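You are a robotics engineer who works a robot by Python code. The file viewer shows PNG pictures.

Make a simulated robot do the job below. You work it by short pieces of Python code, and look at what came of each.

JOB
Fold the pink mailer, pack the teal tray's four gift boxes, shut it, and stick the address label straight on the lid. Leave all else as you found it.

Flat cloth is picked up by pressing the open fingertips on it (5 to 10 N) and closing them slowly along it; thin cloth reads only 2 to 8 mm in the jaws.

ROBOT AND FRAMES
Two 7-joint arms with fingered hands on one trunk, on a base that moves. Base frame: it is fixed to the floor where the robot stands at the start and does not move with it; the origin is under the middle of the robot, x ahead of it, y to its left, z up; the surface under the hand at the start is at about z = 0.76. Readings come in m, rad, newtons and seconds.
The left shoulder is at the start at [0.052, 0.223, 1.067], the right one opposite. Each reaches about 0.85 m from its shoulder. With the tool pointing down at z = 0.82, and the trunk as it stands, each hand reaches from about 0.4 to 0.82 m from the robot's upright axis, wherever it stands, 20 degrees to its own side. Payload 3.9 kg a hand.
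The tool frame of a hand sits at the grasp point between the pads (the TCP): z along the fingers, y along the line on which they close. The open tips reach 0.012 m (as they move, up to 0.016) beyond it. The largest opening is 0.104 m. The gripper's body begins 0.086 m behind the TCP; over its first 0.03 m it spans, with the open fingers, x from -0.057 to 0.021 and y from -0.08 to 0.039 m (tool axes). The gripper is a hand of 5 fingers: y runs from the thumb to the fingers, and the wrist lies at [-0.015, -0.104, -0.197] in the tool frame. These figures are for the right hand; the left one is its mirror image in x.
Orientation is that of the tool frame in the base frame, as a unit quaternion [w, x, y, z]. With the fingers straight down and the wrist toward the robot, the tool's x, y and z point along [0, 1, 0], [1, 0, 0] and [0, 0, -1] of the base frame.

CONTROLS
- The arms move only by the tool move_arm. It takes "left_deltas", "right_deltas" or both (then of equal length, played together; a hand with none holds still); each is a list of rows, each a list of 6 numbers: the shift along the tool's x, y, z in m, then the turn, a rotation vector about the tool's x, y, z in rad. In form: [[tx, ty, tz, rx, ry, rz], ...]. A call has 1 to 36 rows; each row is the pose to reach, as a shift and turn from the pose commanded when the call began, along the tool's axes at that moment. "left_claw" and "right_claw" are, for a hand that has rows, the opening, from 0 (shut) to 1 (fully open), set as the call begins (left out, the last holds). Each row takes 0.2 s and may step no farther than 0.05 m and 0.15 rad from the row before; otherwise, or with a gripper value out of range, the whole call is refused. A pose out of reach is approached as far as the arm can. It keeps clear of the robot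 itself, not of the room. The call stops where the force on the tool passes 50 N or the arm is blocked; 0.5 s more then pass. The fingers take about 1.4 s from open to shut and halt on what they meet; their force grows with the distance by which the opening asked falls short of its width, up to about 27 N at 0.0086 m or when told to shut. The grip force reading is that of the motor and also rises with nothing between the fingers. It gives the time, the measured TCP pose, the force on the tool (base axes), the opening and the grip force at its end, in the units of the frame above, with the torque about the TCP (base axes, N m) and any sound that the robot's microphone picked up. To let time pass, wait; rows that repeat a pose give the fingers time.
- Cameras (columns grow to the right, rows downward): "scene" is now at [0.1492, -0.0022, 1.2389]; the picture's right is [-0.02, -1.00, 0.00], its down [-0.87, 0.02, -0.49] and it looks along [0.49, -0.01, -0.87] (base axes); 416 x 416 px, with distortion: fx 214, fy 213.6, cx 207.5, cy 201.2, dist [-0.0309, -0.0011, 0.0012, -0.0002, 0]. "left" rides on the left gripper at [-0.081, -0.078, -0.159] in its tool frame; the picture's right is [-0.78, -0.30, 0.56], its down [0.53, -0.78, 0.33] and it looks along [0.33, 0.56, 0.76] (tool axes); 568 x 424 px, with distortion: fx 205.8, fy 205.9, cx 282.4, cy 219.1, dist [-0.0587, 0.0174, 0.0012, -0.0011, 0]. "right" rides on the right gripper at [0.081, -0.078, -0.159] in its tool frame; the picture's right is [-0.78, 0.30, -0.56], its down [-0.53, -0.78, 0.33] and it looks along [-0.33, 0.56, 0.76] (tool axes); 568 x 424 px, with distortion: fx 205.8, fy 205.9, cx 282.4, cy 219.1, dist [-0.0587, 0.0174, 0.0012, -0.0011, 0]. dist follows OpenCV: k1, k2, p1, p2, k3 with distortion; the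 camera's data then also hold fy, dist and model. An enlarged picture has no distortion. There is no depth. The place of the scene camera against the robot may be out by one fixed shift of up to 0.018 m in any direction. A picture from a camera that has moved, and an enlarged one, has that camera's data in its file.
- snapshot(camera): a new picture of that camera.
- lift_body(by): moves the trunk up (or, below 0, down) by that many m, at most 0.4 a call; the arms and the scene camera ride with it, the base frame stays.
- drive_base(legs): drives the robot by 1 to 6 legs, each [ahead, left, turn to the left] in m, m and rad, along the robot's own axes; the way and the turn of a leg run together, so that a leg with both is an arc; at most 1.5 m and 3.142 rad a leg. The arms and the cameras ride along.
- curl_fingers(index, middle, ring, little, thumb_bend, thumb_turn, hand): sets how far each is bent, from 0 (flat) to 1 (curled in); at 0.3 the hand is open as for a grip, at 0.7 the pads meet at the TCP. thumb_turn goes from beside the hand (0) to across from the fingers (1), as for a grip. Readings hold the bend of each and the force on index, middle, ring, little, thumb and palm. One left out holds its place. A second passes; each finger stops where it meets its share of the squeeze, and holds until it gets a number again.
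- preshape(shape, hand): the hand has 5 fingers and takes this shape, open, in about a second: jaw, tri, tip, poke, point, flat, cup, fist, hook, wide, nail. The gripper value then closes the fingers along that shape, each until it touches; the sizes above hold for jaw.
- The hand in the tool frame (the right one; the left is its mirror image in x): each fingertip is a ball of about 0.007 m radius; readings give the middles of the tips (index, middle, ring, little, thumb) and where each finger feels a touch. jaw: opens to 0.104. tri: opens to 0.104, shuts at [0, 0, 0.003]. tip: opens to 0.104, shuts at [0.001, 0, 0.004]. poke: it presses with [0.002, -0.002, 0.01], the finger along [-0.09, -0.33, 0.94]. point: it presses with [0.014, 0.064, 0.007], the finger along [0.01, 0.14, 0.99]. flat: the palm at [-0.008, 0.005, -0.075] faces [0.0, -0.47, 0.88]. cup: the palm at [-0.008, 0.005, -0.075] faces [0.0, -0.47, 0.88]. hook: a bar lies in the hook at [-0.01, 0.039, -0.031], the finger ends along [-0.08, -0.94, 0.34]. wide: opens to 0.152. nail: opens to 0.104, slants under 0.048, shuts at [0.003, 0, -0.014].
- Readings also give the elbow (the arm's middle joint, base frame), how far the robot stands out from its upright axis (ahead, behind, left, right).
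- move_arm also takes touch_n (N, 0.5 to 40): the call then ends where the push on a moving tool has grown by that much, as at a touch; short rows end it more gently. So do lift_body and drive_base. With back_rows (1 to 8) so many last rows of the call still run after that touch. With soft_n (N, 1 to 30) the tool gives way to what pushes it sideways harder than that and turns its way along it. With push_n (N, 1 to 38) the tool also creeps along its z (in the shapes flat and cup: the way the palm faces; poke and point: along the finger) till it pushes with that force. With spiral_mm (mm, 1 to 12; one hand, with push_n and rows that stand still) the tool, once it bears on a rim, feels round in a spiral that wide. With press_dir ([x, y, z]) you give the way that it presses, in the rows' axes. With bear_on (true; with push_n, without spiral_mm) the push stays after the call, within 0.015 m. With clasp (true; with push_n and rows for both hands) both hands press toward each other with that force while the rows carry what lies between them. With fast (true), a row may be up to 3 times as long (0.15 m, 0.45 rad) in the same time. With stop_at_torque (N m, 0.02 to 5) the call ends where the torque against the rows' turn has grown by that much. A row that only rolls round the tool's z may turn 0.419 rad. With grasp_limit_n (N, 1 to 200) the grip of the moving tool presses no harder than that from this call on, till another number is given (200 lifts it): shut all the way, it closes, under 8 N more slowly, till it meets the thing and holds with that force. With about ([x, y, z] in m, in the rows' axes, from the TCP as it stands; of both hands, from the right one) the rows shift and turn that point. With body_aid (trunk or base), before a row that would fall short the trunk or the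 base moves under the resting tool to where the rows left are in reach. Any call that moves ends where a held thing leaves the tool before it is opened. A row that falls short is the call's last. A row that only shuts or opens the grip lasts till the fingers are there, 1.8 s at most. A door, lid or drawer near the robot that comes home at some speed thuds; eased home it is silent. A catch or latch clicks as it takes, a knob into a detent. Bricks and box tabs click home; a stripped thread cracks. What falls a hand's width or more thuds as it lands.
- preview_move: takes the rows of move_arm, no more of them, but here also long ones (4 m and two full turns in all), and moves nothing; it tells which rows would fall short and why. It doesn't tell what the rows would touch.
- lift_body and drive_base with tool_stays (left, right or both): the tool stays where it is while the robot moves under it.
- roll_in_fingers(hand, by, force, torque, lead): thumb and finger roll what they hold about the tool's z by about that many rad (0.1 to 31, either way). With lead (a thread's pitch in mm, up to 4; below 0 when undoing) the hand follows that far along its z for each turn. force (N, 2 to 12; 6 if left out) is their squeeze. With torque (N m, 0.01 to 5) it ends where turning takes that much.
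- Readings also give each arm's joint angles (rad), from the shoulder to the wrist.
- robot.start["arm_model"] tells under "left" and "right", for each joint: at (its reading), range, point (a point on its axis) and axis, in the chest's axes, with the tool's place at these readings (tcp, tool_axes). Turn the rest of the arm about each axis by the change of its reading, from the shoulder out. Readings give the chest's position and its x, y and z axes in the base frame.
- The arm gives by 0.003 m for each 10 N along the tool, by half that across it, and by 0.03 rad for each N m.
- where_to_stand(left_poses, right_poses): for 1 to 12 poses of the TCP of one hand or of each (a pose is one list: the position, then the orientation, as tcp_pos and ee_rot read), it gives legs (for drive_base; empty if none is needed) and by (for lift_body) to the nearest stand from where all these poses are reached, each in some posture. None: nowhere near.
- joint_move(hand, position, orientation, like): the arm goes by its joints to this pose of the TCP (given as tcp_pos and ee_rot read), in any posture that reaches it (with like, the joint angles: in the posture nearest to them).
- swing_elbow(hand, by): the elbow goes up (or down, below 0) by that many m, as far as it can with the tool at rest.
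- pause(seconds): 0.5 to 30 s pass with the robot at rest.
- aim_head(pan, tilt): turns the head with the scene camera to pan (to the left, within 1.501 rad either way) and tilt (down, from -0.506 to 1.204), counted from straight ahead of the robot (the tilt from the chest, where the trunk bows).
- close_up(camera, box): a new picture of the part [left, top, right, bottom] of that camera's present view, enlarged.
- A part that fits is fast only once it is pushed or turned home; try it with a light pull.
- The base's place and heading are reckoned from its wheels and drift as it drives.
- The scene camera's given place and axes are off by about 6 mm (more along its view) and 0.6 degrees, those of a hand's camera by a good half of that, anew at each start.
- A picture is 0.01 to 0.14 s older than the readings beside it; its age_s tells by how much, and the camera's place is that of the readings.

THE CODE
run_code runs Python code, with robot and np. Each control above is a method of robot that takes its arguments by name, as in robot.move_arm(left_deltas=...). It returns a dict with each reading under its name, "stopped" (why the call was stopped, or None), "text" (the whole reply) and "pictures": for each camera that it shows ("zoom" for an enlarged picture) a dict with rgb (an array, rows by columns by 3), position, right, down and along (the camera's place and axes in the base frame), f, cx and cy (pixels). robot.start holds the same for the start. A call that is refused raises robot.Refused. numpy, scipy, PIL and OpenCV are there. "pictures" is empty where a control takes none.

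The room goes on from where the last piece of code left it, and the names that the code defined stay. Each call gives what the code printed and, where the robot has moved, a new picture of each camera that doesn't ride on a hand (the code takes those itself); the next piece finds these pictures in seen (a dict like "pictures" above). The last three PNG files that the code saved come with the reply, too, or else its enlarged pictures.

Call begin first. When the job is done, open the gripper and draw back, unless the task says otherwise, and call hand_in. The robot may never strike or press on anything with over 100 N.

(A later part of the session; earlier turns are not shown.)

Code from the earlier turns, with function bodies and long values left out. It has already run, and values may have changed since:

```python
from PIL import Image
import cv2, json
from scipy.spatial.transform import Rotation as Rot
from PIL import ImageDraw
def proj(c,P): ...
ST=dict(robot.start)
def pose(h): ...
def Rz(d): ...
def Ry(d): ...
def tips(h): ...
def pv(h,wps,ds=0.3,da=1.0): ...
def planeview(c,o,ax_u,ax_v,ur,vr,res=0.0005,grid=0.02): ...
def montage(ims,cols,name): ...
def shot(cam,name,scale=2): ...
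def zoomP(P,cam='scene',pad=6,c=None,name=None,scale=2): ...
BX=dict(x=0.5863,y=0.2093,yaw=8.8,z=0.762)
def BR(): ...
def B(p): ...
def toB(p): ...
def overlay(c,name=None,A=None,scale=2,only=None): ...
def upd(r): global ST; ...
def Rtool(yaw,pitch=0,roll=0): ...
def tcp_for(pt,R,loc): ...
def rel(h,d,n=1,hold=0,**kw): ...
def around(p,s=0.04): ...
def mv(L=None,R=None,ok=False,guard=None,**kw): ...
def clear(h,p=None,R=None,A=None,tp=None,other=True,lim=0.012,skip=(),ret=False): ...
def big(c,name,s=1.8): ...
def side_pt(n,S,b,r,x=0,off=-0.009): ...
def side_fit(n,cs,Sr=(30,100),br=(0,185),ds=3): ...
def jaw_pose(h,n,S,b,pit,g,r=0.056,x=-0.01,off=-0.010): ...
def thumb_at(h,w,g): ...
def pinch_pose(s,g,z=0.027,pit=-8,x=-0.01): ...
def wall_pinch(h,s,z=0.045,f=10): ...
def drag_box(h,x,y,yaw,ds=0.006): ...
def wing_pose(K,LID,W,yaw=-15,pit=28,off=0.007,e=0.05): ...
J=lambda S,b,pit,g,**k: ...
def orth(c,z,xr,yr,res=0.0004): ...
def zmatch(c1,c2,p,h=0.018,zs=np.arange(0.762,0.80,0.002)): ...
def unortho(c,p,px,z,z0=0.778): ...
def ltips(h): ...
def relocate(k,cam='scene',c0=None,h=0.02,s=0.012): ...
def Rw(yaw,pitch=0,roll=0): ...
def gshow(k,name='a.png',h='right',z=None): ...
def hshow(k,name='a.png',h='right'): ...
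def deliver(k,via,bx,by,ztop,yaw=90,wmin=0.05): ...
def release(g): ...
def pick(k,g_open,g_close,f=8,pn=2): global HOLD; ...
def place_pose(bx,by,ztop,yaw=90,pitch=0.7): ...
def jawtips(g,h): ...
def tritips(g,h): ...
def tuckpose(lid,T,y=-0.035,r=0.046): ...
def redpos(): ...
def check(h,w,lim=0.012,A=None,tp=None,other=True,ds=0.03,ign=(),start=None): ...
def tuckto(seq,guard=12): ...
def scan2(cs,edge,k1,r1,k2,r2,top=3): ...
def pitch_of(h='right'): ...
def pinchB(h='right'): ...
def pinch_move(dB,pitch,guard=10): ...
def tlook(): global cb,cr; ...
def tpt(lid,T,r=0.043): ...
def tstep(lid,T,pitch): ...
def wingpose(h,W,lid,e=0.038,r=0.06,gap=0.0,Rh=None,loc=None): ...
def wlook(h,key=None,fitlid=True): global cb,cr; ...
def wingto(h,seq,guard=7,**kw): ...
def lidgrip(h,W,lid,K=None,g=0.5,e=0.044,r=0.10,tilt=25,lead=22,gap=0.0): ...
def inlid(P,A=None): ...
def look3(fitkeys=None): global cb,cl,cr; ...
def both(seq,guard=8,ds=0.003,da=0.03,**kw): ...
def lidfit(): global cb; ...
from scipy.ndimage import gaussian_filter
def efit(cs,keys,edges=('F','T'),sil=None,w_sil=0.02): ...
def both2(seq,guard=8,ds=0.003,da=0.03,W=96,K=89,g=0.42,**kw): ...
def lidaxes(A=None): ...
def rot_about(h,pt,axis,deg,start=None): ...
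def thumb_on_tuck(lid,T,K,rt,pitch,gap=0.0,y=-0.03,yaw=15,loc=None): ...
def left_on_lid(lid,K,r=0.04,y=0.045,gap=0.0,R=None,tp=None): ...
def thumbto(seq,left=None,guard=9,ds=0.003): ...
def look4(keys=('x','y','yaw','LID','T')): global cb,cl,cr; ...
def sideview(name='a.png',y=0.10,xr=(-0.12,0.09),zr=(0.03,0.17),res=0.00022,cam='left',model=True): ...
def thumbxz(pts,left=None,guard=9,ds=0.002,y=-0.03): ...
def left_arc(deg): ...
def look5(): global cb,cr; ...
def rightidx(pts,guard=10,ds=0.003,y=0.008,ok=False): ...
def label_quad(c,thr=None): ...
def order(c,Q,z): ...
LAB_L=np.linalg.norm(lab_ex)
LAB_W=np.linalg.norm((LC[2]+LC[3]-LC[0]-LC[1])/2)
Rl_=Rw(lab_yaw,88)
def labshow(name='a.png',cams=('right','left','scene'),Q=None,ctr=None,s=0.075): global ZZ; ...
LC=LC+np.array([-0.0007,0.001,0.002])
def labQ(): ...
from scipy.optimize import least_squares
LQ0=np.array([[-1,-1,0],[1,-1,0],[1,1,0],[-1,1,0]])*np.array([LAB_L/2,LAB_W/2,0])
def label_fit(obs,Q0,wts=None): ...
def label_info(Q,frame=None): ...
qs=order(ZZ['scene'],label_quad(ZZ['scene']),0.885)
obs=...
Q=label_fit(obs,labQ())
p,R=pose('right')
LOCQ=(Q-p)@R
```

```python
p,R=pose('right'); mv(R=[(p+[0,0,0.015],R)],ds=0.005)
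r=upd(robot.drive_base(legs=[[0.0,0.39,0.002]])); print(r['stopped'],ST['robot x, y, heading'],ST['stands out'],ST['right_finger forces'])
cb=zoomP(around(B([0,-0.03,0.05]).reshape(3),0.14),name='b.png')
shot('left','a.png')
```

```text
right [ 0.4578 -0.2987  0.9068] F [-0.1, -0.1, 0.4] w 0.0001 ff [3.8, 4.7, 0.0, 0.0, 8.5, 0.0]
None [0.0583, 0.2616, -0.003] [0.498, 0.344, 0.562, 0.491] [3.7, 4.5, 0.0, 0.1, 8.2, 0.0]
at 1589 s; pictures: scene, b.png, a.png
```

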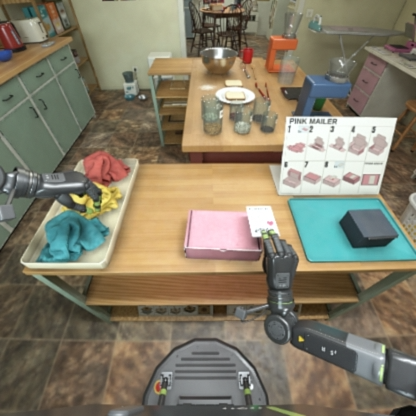

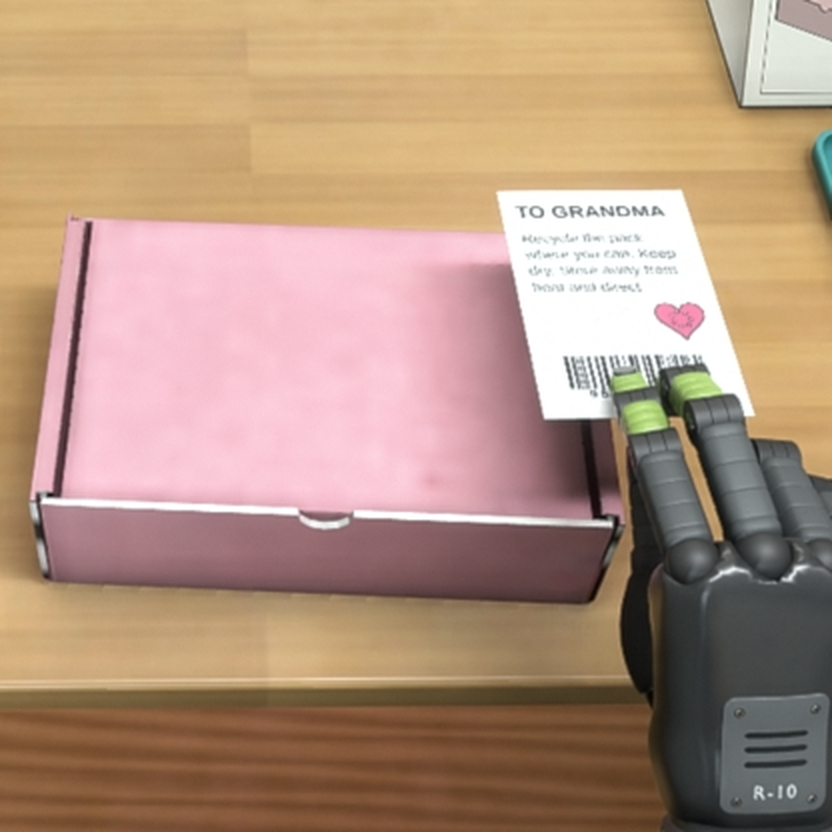

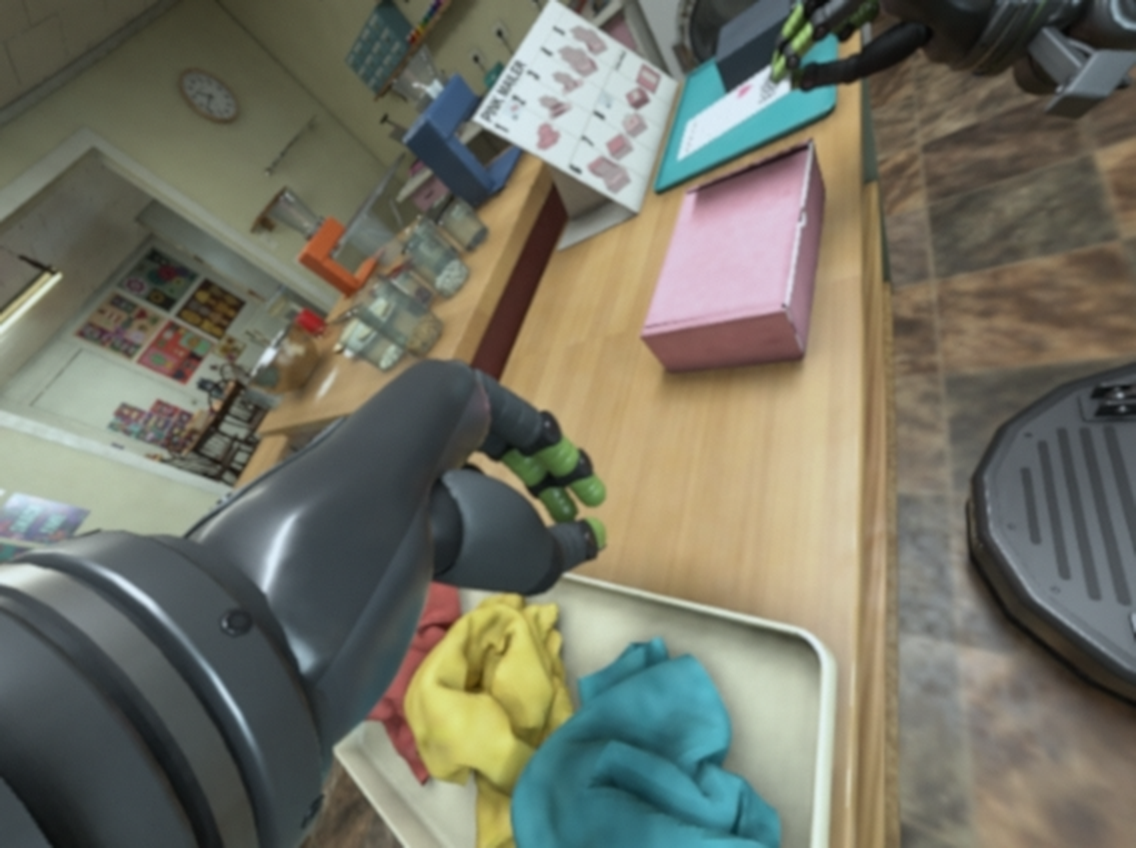

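```python
upd(robot.preshape(shape='poke',hand='left')); upd(robot.pause(seconds=1)); print(ltips('left'),ST['right_finger forces'])
BX.update(x=0.531,y=0.2,yaw=-4.3)
RL=Rtool(-85,25); iL=np.array(ST['left_fingertips'][0])
wl=[(np.array([0.53,0.42,0.95]),Rtool(-70,20)),(tcp_for(B([0.03,0.10,0.125]).reshape(3),RL,iL),RL)]
check('left',wl,lim=0.03); pv('left',wl+[(tcp_for(B([0.045,-0.0175,0.08]).reshape(3),RL,iL),RL)])
mv(L=wl,ds=0.02,da=0.08,hold=2,guard=5)
cb=zoomP(around(B([0,-0.02,0.05]).reshape(3),0.13)); cl=zoomP(around(B([-0.02,0.0,0.06]).reshape(3),0.12),'left')
efit([cb],('x','y','yaw'),edges=('F',),sil=cb,w_sil=0.1)
overlay(cb,'b.png',only=('LID','F','SL','SR')); overlay(cl,'a.png',only=('LID','F','SL','SR'))
```

```text
[[-0.0021, 0.0014, 0.0028], [0.0095, -0.0039, -0.0476], [0.0248, -0.0074, -0.0559], [0.037, -0.009, -0.0611], [-0.0061, -0.0029, -0.0409]] [3.7, 4.6, 0.1, 0.0, 8.3, 0.0]
left reach 0.421-0.551 {}
left every row is in reach
  left [0.5713 0.299  0.889 ] F [-0.7, -0.3, 0.2] w 0.0 ff [0.0, 0.0, 0.0, 0.0, 0.0, 0.0]
{'x': 0.531, 'y': 0.2034, 'yaw': -2.7809} -173
at 1604 s; pictures: scene, b.png, a.png
```

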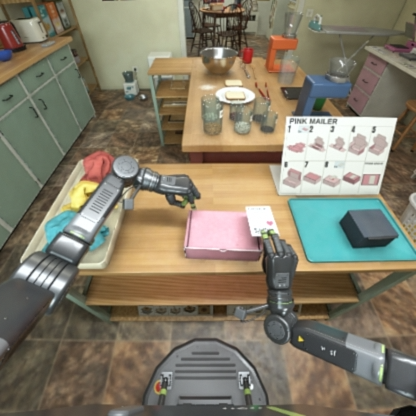

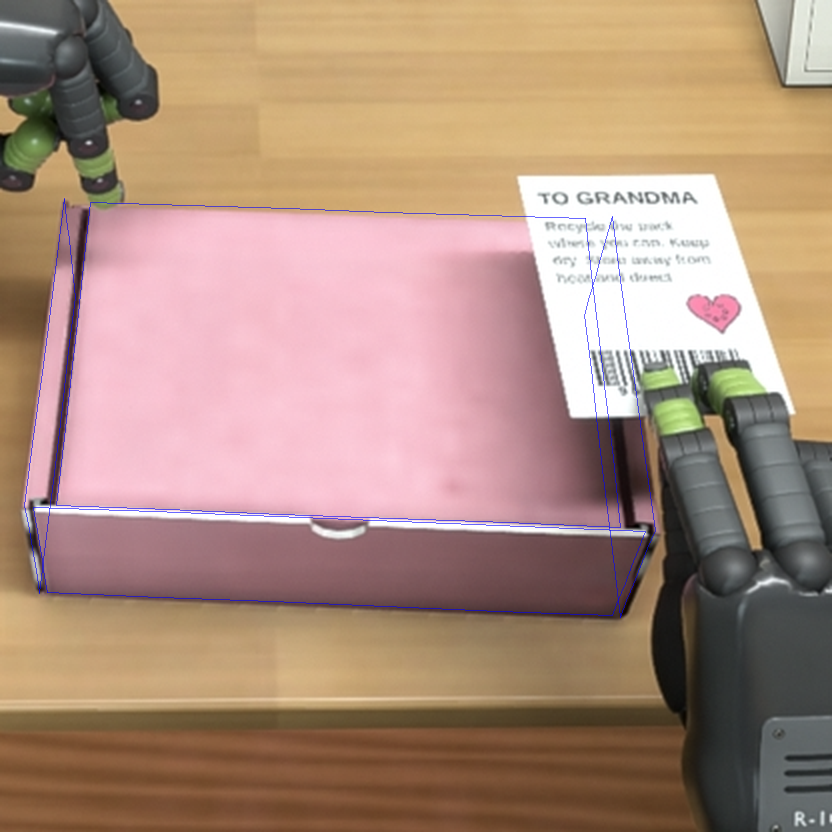

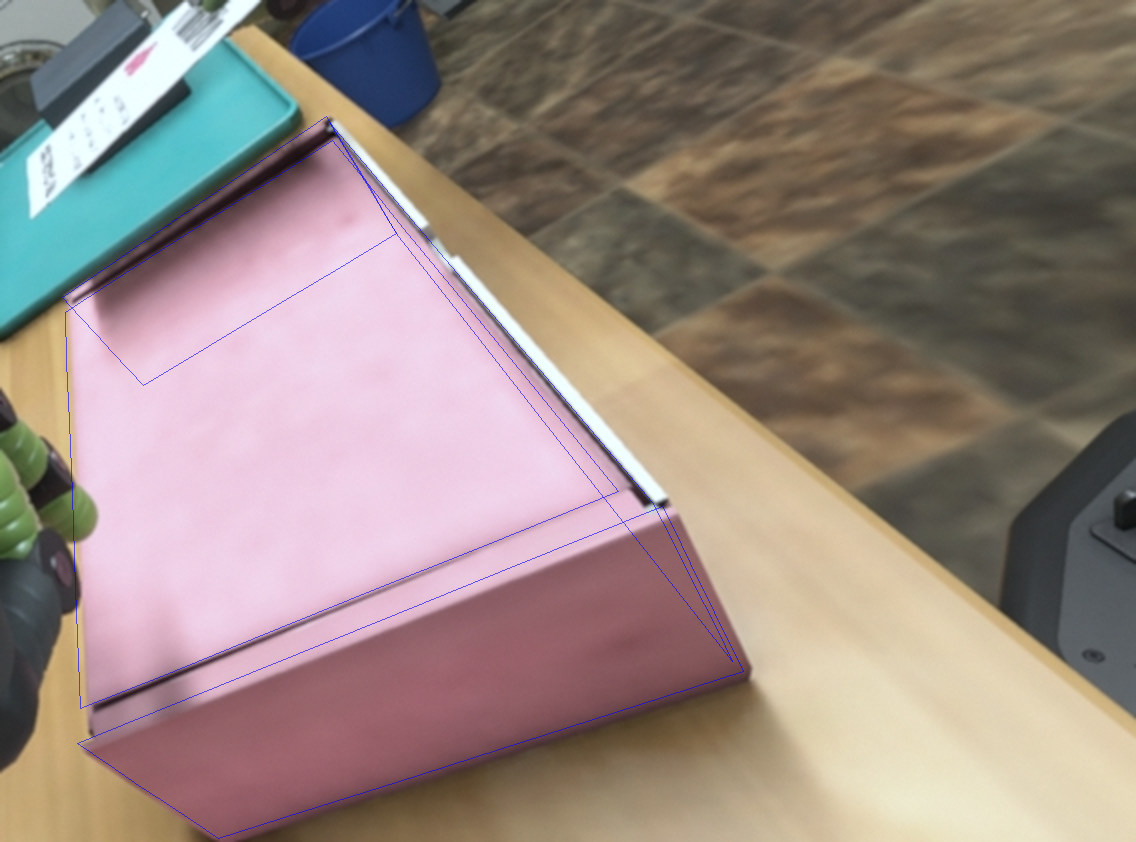

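```python
BX['x']=0.529
def label_pose(dip,gap,yl=-0.0175,xfar=0.057,dyaw=0.0):
    Rt=BR()@Rz(dyaw)@Ry(dip); far=B([xfar,yl,0.0712+gap]).reshape(3)
    Q=LOCQ; ex=Q[1]+Q[2]-Q[0]-Q[3]; ex/=np.linalg.norm(ex); ey=Q[2]+Q[3]-Q[0]-Q[1]; ey-=ex*(ex@ey); ey/=np.linalg.norm(ey); Rl=np.c_[ex,ey,np.cross(ex,ey)]
    R=Rt@Rl.T; return far-R@((Q[1]+Q[2])/2),R
for dip in (13,15,17,19):
    p,R=label_pose(dip,0); print(dip,np.round(p,3),end=' '); clear('right',p,R,lim=0.03)
p,R=label_pose(16,0.014); w=[(p+[0,0,0.015],R),(p,R)]
check('right',w,lim=0.02); pv('right',w+[label_pose(16,0),(label_pose(16,0)[0]+[-0.04,0,0],R)])
```

```text
13 [0.48  0.188 0.858] right reach 0.495 [(-4, 'F', 'th'), (-1, 'LID', 'th'), (0, 'T', 'th')]
15 [0.481 0.188 0.862] right reach 0.485 [(1, 'F', 'th'), (3, 'LID', 'th'), (5, 'T', 'th')]
17 [0.482 0.188 0.865] right reach 0.475 [(5, 'F', 'th'), (7, 'LID', 'th'), (9, 'T', 'th')]
19 [0.483 0.188 0.869] right reach 0.465 [(10, 'F', 'th'), (12, 'LID', 'th'), (14, 'T', 'th')]
right reach 0.453-0.468 {'F': (17, 'th', [0.481, 0.188, 0.877]), 'LID': (19, 'th', [0.481, 0.188, 0.877])}
right every row is in reach
at 1604 s; pictures: scene
```

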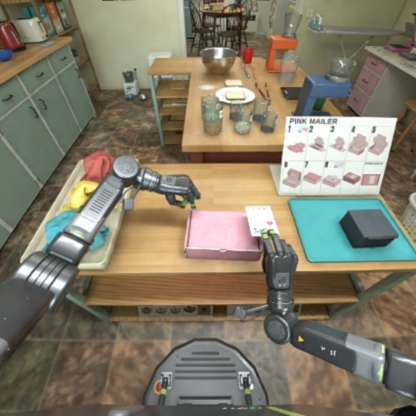

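```python
p,R=label_pose(17,0.014); w=[(p+[0,0,0.015],R),(p,R)]
mv(R=w,ds=0.006,da=0.03,guard=3,hold=3); print(ltips('right'))
def labshow2(name='a.png'):
    global ZZ; Q=labQ(); ZZ={}; ims=[]
    for cam in ('right','left','scene'):
        c=zoomP(list(Q)+around(pose('right')[0],0.015)+[B([-0.075,-0.0175,0.05]).reshape(3),B([0.075,-0.0175,0.07]).reshape(3)],cam,pad=4); ZZ[cam]=c
        I=Image.fromarray(c['rgb']); d=ImageDraw.Draw(I); d.line([tuple(u) for u in proj(c,np.r_[Q,Q[:1]])],fill=(255,0,0)); ims.append(I)
    montage(ims,3,name)
labshow2(); big(ZZ['right'],'b.png',2); big(ZZ['left'],'c.png',2)
```

```text
right [0.4796 0.1878 0.8812] F [0.3, 0.4, -0.8] w 0.0001 ff [3.8, 3.7, 0.1, 0.1, 7.4, 0.0]
[[0.008, 0.004, 0.0039], [-0.0083, 0.0046, 0.0036], [-0.0256, -0.0045, -0.0656], [-0.0372, -0.0046, -0.0708], [-0.0011, -0.0059, 0.0027]]
at 1610 s; pictures: scene, a.png, b.png, c.png
```

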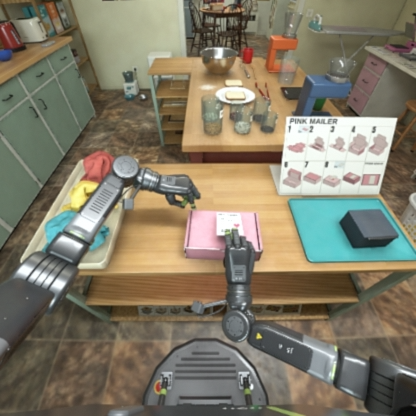

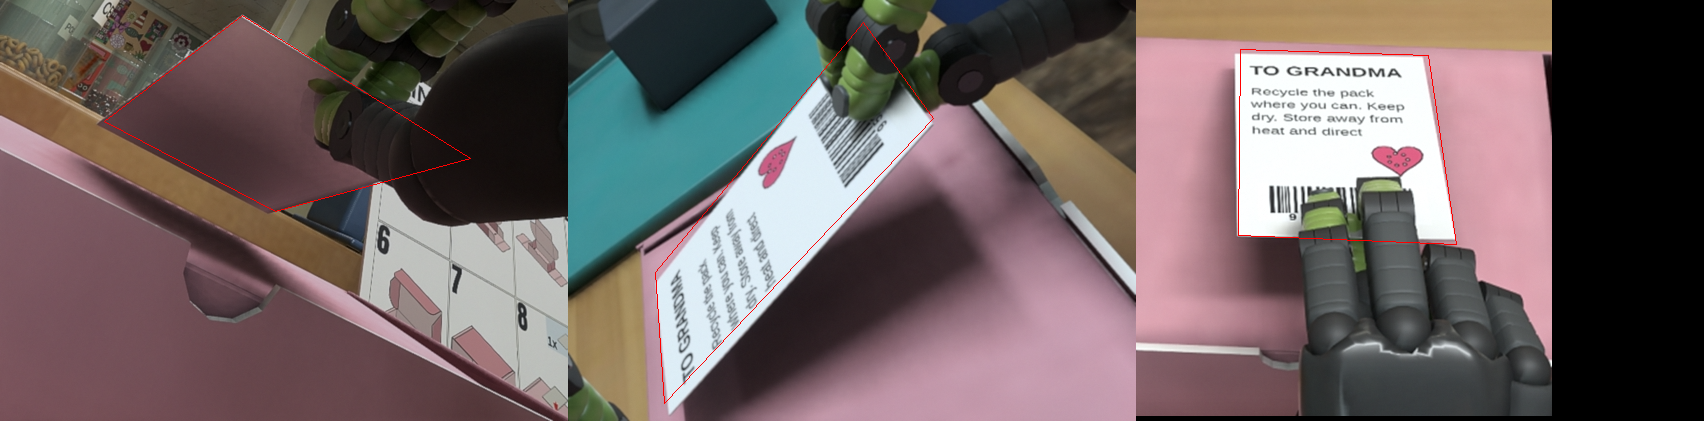

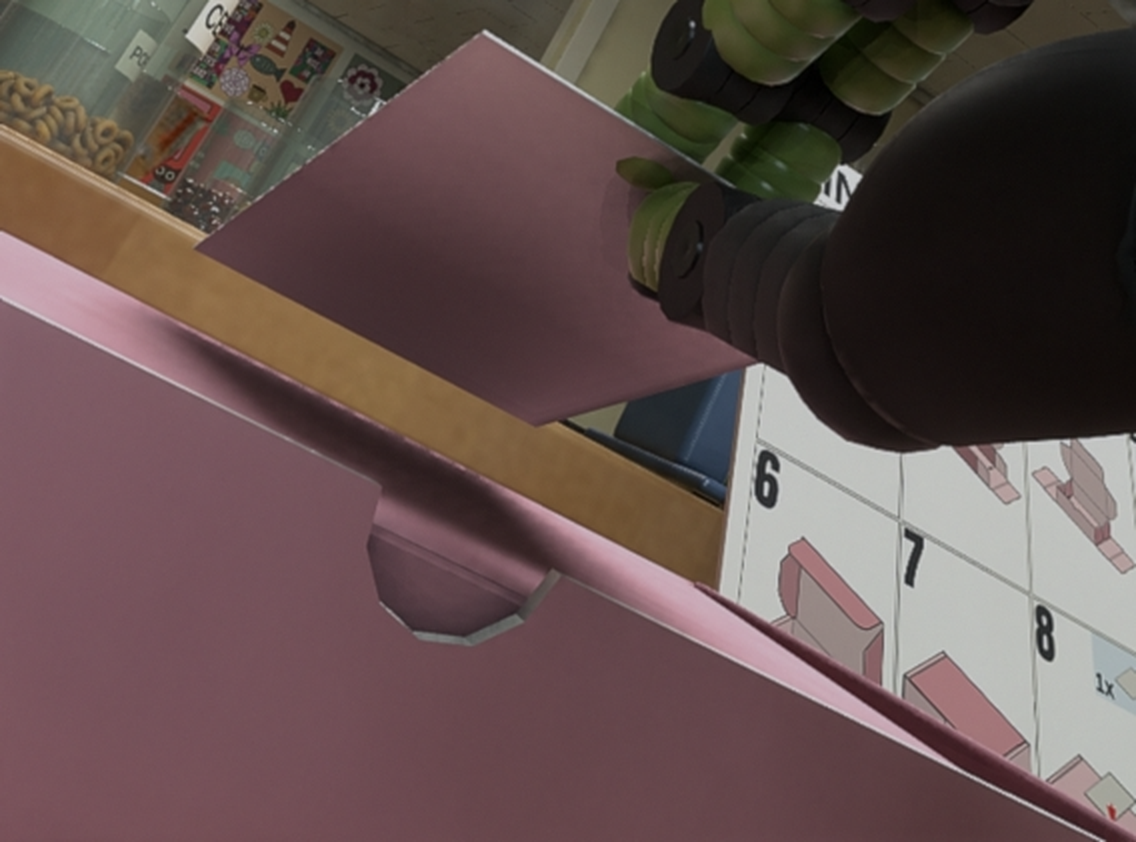

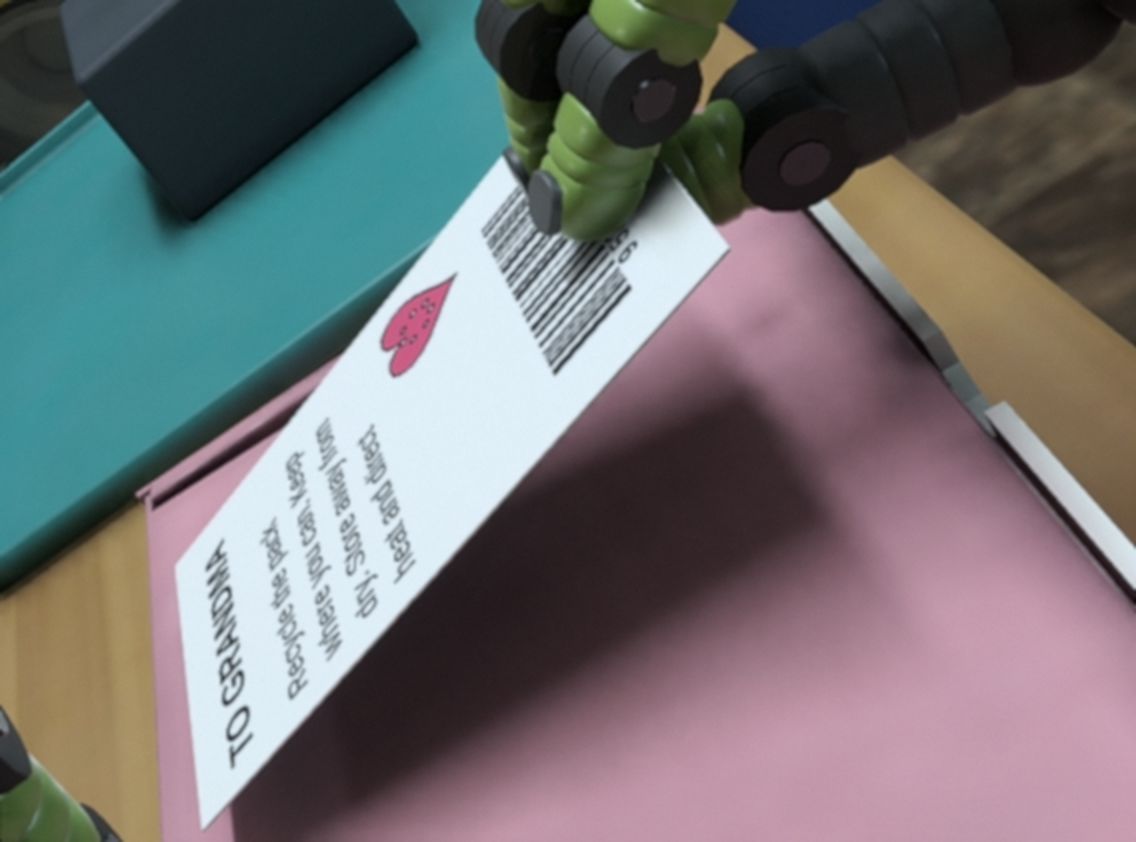

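```python
def edge_refit(cs,Q0,show=True):
    """fit the label's pose to the strongest image edge near each projected side"""
    c0=Q0.mean(0); ex=Q0[1]+Q0[2]-Q0[0]-Q0[3]; ex/=np.linalg.norm(ex); ey=Q0[2]+Q0[3]-Q0[0]-Q0[1]; ey-=ex*(ex@ey); ey/=np.linalg.norm(ey); R0=np.c_[ex,ey,np.cross(ex,ey)]
    Qf=lambda v:c0+v[:3]+LQ0@(Rot.from_rotvec(v[3:]).as_matrix()@R0).T
    v=np.zeros(6)
    for rad in (12,6,3):
        Q=Qf(v); M=[]
        for c in cs:
            g=gaussian_filter(c['rgb'][...,1].astype(np.float32),0.8); H,W=g.shape
            for i in range(4):
                for t in np.linspace(0.04,0.96,24):
                    P=Q[i]*(1-t)+Q[(i+1)%4]*t; a,b,u,m=proj(c,[Q[i],Q[(i+1)%4],P,Q.mean(0)]); d=(b-a)/np.linalg.norm(b-a); n=np.array([-d[1],d[0]]); n=n if n@(m-u)>0 else -n
                    s=np.arange(-rad,rad+0.01,0.5); pts=u+s[:,None]*n
                    if pts.min()<2 or pts[:,0].max()>W-3 or pts[:,1].max()>H-3: continue
                    pr=cv2.remap(g,pts[:,0].astype(np.float32)[None],pts[:,1].astype(np.float32)[None],cv2.INTER_LINEAR)[0]; gr=np.gradient(pr); k=gr.argmax()
                    if gr[k]>1.5 and 0<k<len(s)-1 and pr[min(k+4,len(s)-1)]>185: M.append((c,i,t,pts[k],n,np.linalg.norm(P-np.array(c['position']))/c['f']*1000))
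        def res(v):
            Q=Qf(v); return np.r_[[((proj(c,[Q[i]*(1-t)+Q[(i+1)%4]*t])[0]-u)@n)*k for c,i,t,u,n,k in M],v[:3]*50,v[3:]*5]
        s=least_squares(res,v,loss='soft_l1',f_scale=0.3); v=s.x
    if show: print('n',len(M),'median res mm %.2f'%np.median(abs(s.fun[:-6])))
    return Qf(v)
qs=order(ZZ['scene'],label_quad(ZZ['scene'],thr=222),0.865); print(np.round(qs,1).tolist())
obs=[(ZZ['right'],3,np.array([242,15.5])),(ZZ['right'],2,np.array([97.5,124.])),(ZZ['right'],1,np.array([268,213.])),(ZZ['left'],3,np.array([365,125.])),(ZZ['left'],2,np.array([101,414.])),(ZZ['left'],1,np.array([87.5,284.]))]
Q=label_fit(obs,labQ()); label_info(Q,'B')
Qb=edge_refit([ZZ['left'],ZZ['scene']],Q); label_info(Qb,'B')
```

```text
[[318.1000061035156, 238.0], [285.6000061035156, 57.29999923706055], [99.30000305175781, 53.900001525878906], [102.0999984741211, 234.6999969482422]]
res mm 0.94
centre [ 0.0015 -0.017   0.1025] yaw 0.9 yaw(short) 1.0 dip 18.0 roll(left up) -0.2
[[-0.0522, -0.0559, 0.1203], [0.0565, -0.0541, 0.085], [0.0552, 0.022, 0.0848], [-0.0535, 0.0202, 0.1201]]
n 154 median res mm 0.17
centre [ 0.0014 -0.0168  0.1023] yaw 0.9 yaw(short) 1.1 dip 18.1 roll(left up) -0.6
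[[-0.0521, -0.0558, 0.1204], [0.0565, -0.054, 0.085], [0.055, 0.0221, 0.0842], [-0.0536, 0.0203, 0.1197]]
at 1610 s; pictures: none, as the robot has not moved
```

```python
def setloc(Q):
    global LOCQ; p,R=pose('right'); LOCQ=(Q-p)@R
setloc(Qb)
p,R=label_pose(16.5,0.004); clear('right',p,R,lim=0.02)
mv(R=[(p,R)],ds=0.002,da=0.01,guard=2.5,hold=3)
labshow2(); Qb=edge_refit([ZZ['left'],ZZ['scene']],labQ()); label_info(Qb,'B'); setloc(Qb)
cb=zoomP(around(B([0,-0.02,0.05]).reshape(3),0.13)); 
o=planeview(cb,B([0,0,0.07]).reshape(3),BR()@np.array([0,-1.,0]),BR()@np.array([-1.,0,0]),(-0.13,0.13),(-0.09,0.09),res=0.00025); o.save('b.png'); big(ZZ['right'],'c.png',2)
```

```text
right reach 0.477 [(9, 'F', 'th'), (11, 'LID', 'th'), (12, 'T', 'th')]
  right [0.4807 0.1898 0.8675] F [0.0, -0.7, -0.1] w 0.0001 ff [3.4, 3.6, 0.0, 0.1, 7.2, 0.0]
n 156 median res mm 0.14
centre [ 0.0025 -0.0165  0.0908] yaw 0.0 yaw(short) 0.1 dip 16.6 roll(left up) -0.2
[[-0.0522, -0.0546, 0.1073], [0.0573, -0.0545, 0.0746], [0.0572, 0.0215, 0.0743], [-0.0523, 0.0215, 0.107]]
at 1612 s; pictures: scene, a.png, b.png, c.png
```

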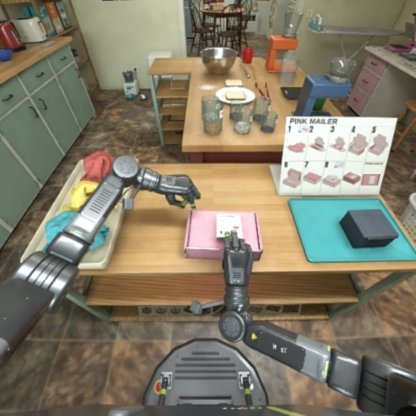

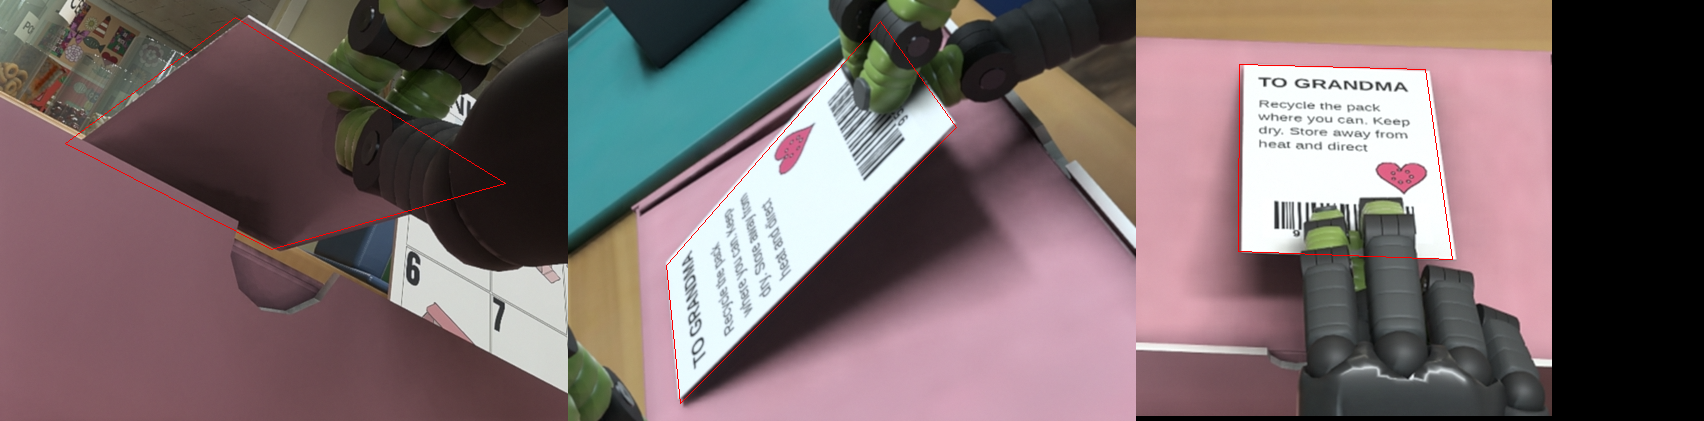

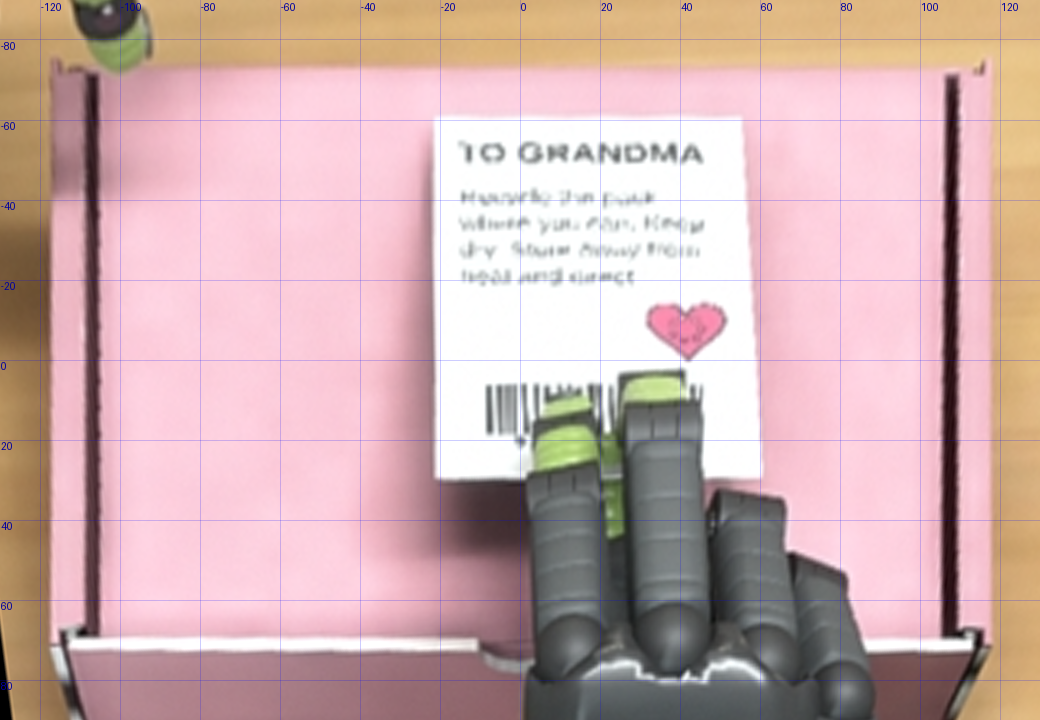

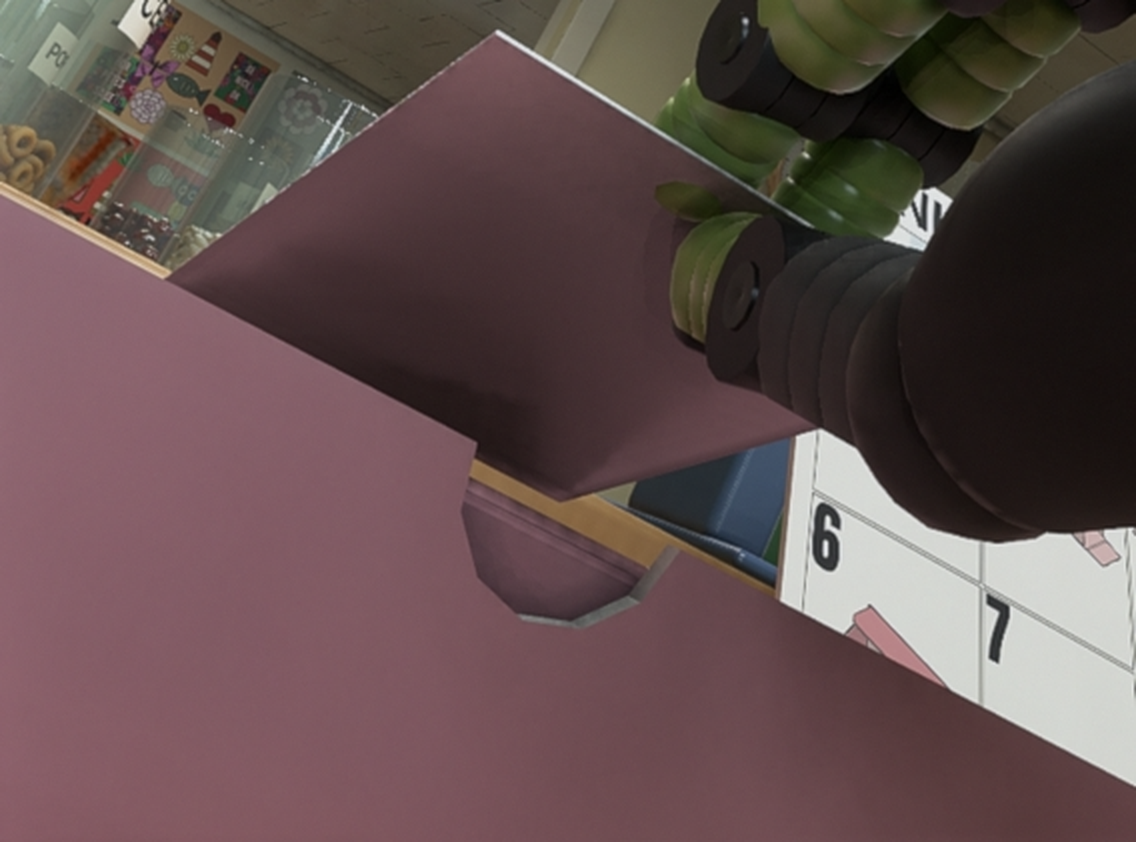

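```python
p,R=pose('right')
r=mv(R=[(p+[0,0,-0.0055],R)],ds=0.001,touch_n=1.5,hold=3,ok=True); print(ST['right_mean force'])
labshow2(); Qb=edge_refit([ZZ['left'],ZZ['scene']],labQ()); label_info(Qb,'B'); setloc(Qb)
big(ZZ['left'],'c.png',2)
iL=np.array(ST['left_fingertips'][0]); RL=Rtool(-88,22)
def leftat(x,y,z): return tcp_for(B([x,y,z]).reshape(3),RL,iL),RL
wl=[leftat(0.05,0.04,0.115),leftat(0.05,-0.017,0.10)]
check('left',wl+[leftat(0.05,-0.017,0.081)],lim=0.025); pv('left',wl+[leftat(0.05,-0.017,0.081)])
```

```text
right [0.4792 0.1888 0.8634] F [-0.4, 0.2, 0.5] w 0.0001 ff [3.3, 3.7, 0.0, 0.1, 7.0, 0.0]
[0.09, -0.08, 0.25]
n 155 median res mm 0.18
centre [ 0.0023 -0.0168  0.0866] yaw -0.1 yaw(short) 0.0 dip 15.1 roll(left up) -0.3
[[-0.0528, -0.0547, 0.1017], [0.0575, -0.0549, 0.0719], [0.0575, 0.0212, 0.0715], [-0.0528, 0.0213, 0.1014]]
left reach 0.561-0.592 {'LID': (3, 'tip0', [0.58, 0.186, 0.845]), 'K': (19, 'tip0', [0.58, 0.186, 0.845])}
left every row is in reach
at 1614 s; pictures: scene, a.png, c.png
```

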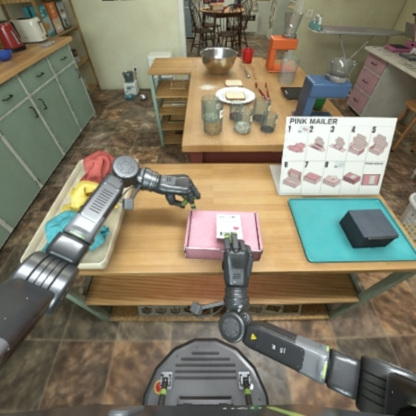

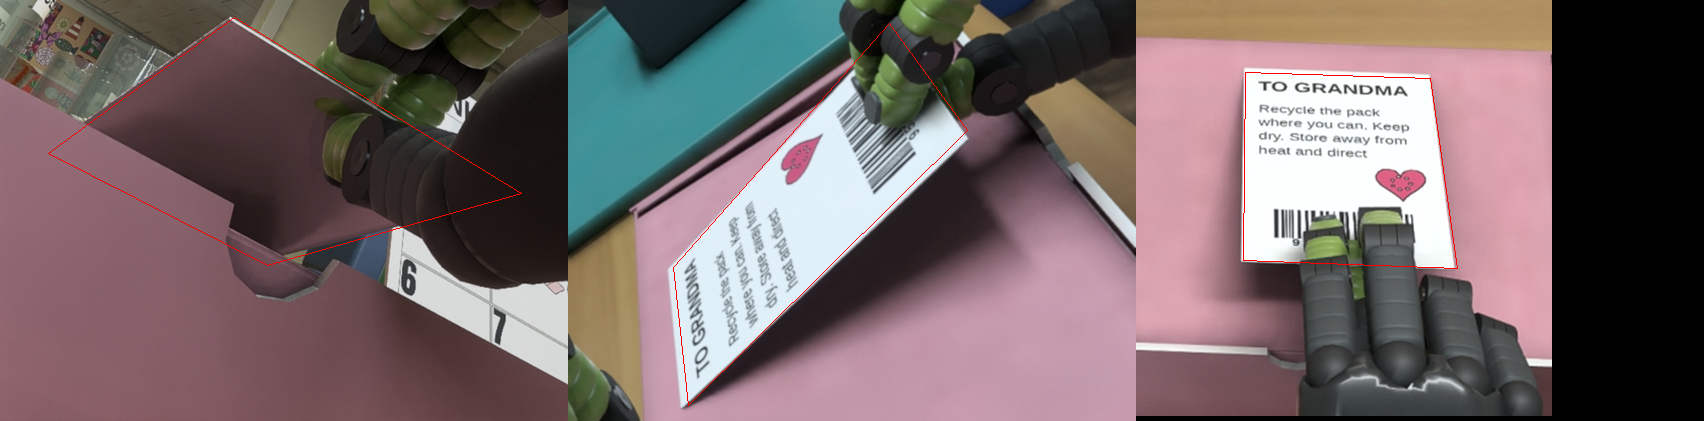

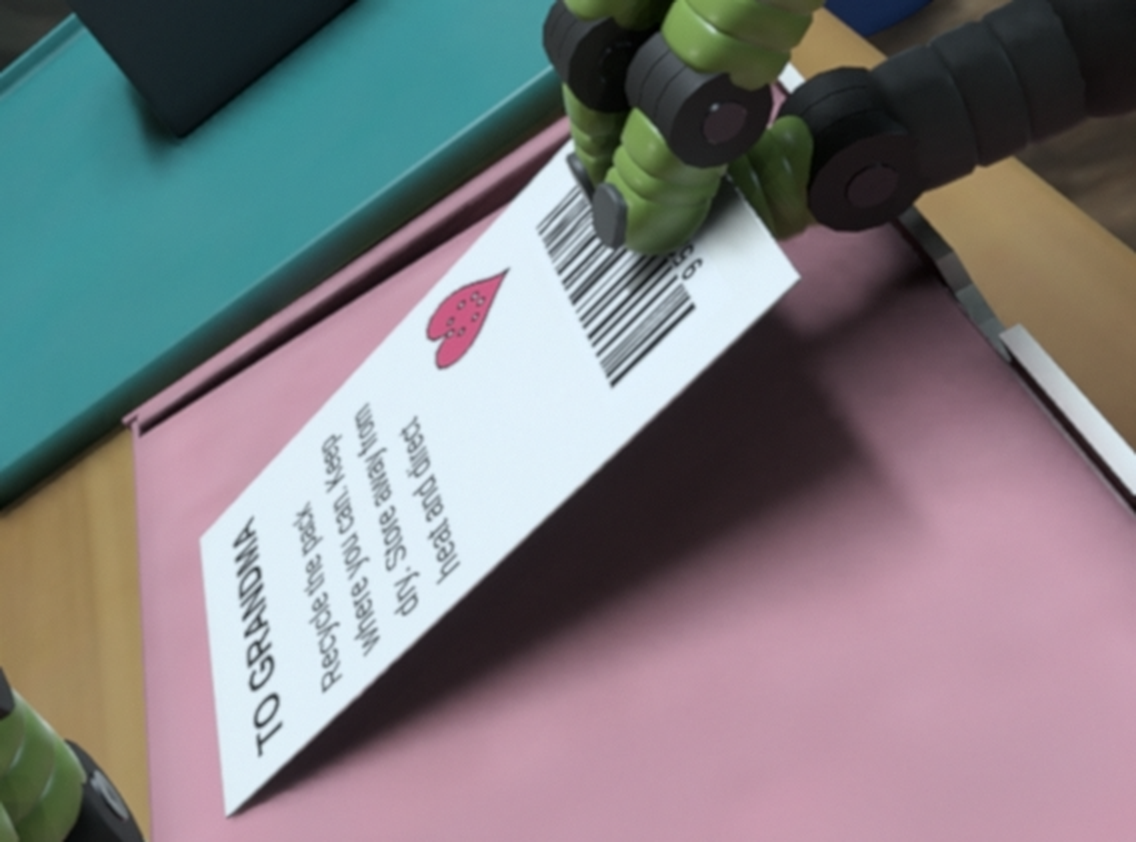

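```python
mv(L=wl+[leftat(0.05,-0.017,0.089)],ds=0.006,da=0.04,guard=2.5,hold=2)
def step_to_force(h,f,dz=0.0008,nmax=16,k=0):
    for i in range(nmax):
        rel(h,[0,0,-dz],n=1,hold=2); ff=ST[h+'_finger forces'][k]
        if ff>=f: break
    print(h,'steps',i+1,'ff',ST[h+'_finger forces'],'tip',np.round(toB(tips(h)[k]),4))
step_to_force('left',0.6)
labshow2(); Qb=edge_refit([ZZ['left'],ZZ['scene']],labQ()); label_info(Qb,'B')
```

```text
left [0.5821 0.1852 0.852 ] F [0.1, 0.2, -1.1] w 0.0 ff [0.1, 0.0, 0.0, 0.0, 0.1, 0.0]
left steps 11 ff [1.2, 0.1, 0.1, 0.0, 0.1, 0.0] tip [ 0.052  -0.0175  0.0814]
n 120 median res mm 0.10
centre [ 0.0013 -0.0176  0.0884] yaw -0.8 yaw(short) -0.6 dip 15.2 roll(left up) -0.6
[[-0.0542, -0.0549, 0.1038], [0.0561, -0.0563, 0.0737], [0.0568, 0.0197, 0.073], [-0.0534, 0.0212, 0.103]]
at 1628 s; pictures: scene, a.png
```

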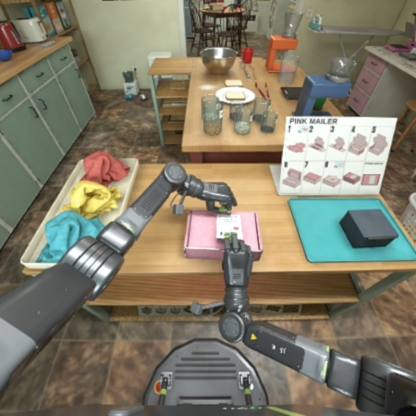

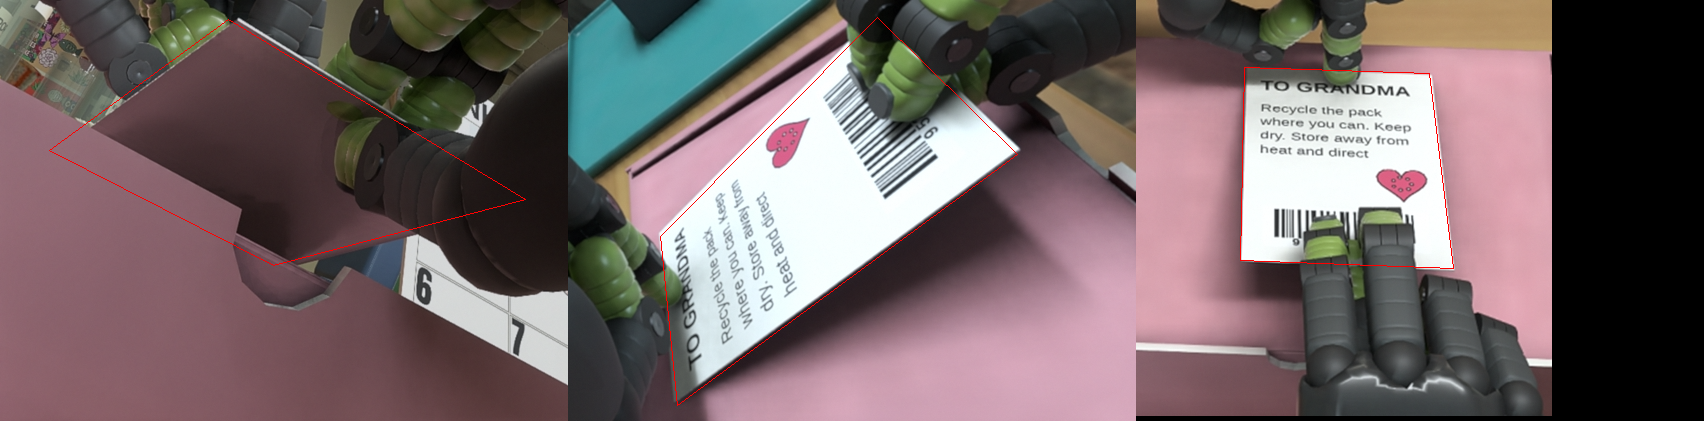

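```python
print(ST['right_bend'])
r=upd(robot.curl_fingers(hand='right',index=0.6,middle=0.6)); print(r['stopped'],ST['right_bend'],ST['right_finger forces'],ST['left_finger forces'],ltips('right'))
labshow2(); Qb=edge_refit([ZZ['left'],ZZ['scene']],labQ()); label_info(Qb,'B'); print(np.round(toB(tips('right')[4]),4))
```

```text
[0.7, 0.71, 1.0, 1.0, 0.7, 1.0]
None [0.64, 0.64, 1.0, 1.0, 0.7, 1.0] [0.1, 0.0, 0.1, 0.1, 0.0, 0.0] [1.6, 0.0, 0.0, 0.1, 0.0, 0.0] [[0.0083, 0.0147, 0.0045], [-0.0091, 0.0153, 0.0041], [-0.025, -0.004, -0.0652], [-0.0358, -0.0047, -0.071], [-0.001, -0.006, 0.0035]]
n 117 median res mm 0.14
centre [ 0.0014 -0.0172  0.0896] yaw -0.7 yaw(short) -0.5 dip 16.6 roll(left up) -0.6
[[-0.0536, -0.0546, 0.1063], [0.0559, -0.0559, 0.0737], [0.0565, 0.0202, 0.0729], [-0.053, 0.0214, 0.1055]]
[-0.047  -0.0172  0.0934]
at 1629 s; pictures: scene, a.png
```

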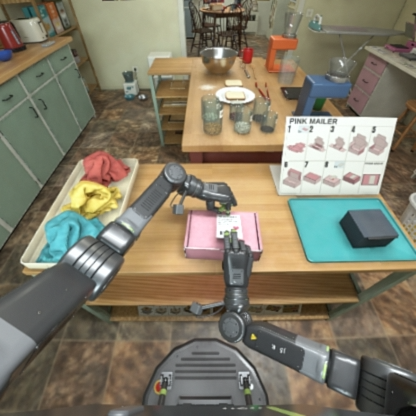

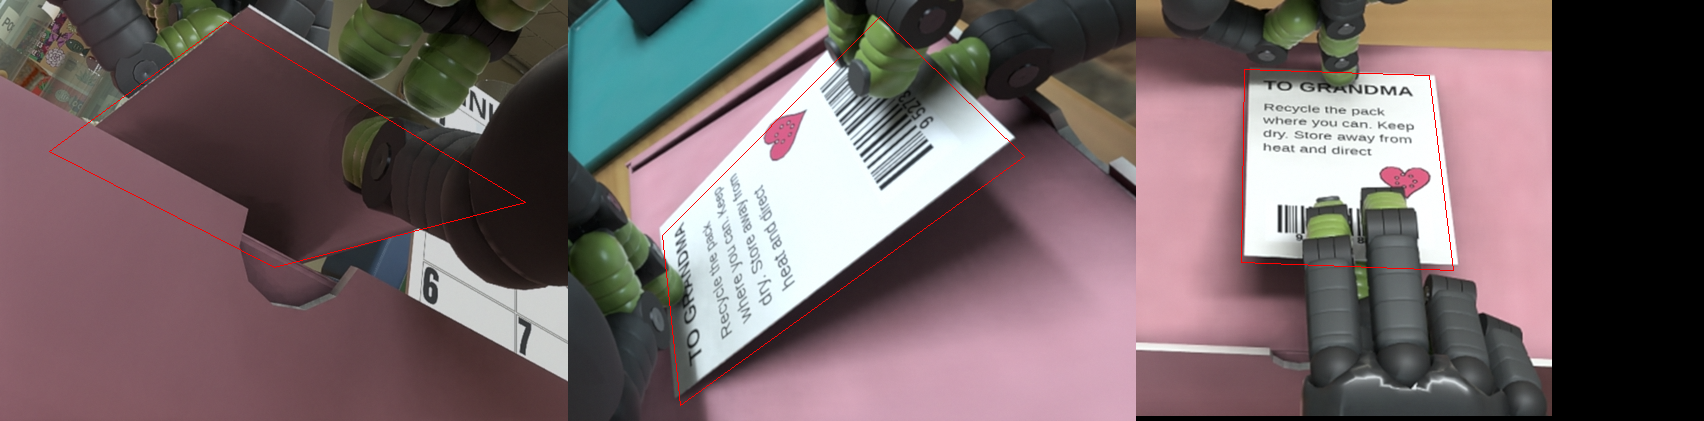

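```python
p,R=pose('right'); d=BR()
mv(R=[(p+d@np.array([-0.006,0,-0.002]),R),(p+d@np.array([-0.016,0,-0.004]),R),(p+d@np.array([-0.034,0,-0.004]),R)],ds=0.001,guard=3,hold=3)
print(ST['left_finger forces'],ST['right_finger forces'])
LQ=B(LQ0+np.array([0,-0.0175,0.070]))
def labshow3(Q,name='a.png',cams=('left','scene')):
    global ZZ; ZZ={}; ims=[]
    for cam in cams:
        c=zoomP(list(Q)+[B([-0.075,-0.0175,0.05]).reshape(3),B([0.075,-0.0175,0.07]).reshape(3)],cam,pad=4); ZZ[cam]=c
        I=Image.fromarray(c['rgb']); dd=ImageDraw.Draw(I); dd.line([tuple(u) for u in proj(c,np.r_[Q,Q[:1]])],fill=(255,0,0)); ims.append(I.resize((int(I.width*1.5),int(I.height*1.5)),Image.LANCZOS))
    montage(ims,len(ims),name)
labshow3(LQ)
```

```text
right [0.4476 0.19   0.8569] F [-0.2, 0.2, -0.9] w 0.0118 ff [0.1, 0.1, 0.0, 0.0, 0.1, 0.1]
[0.1, 0.0, 0.0, 0.1, 0.0, 0.0] [0.1, 0.1, 0.0, 0.0, 0.1, 0.1]
at 1638 s; pictures: scene, a.png
```

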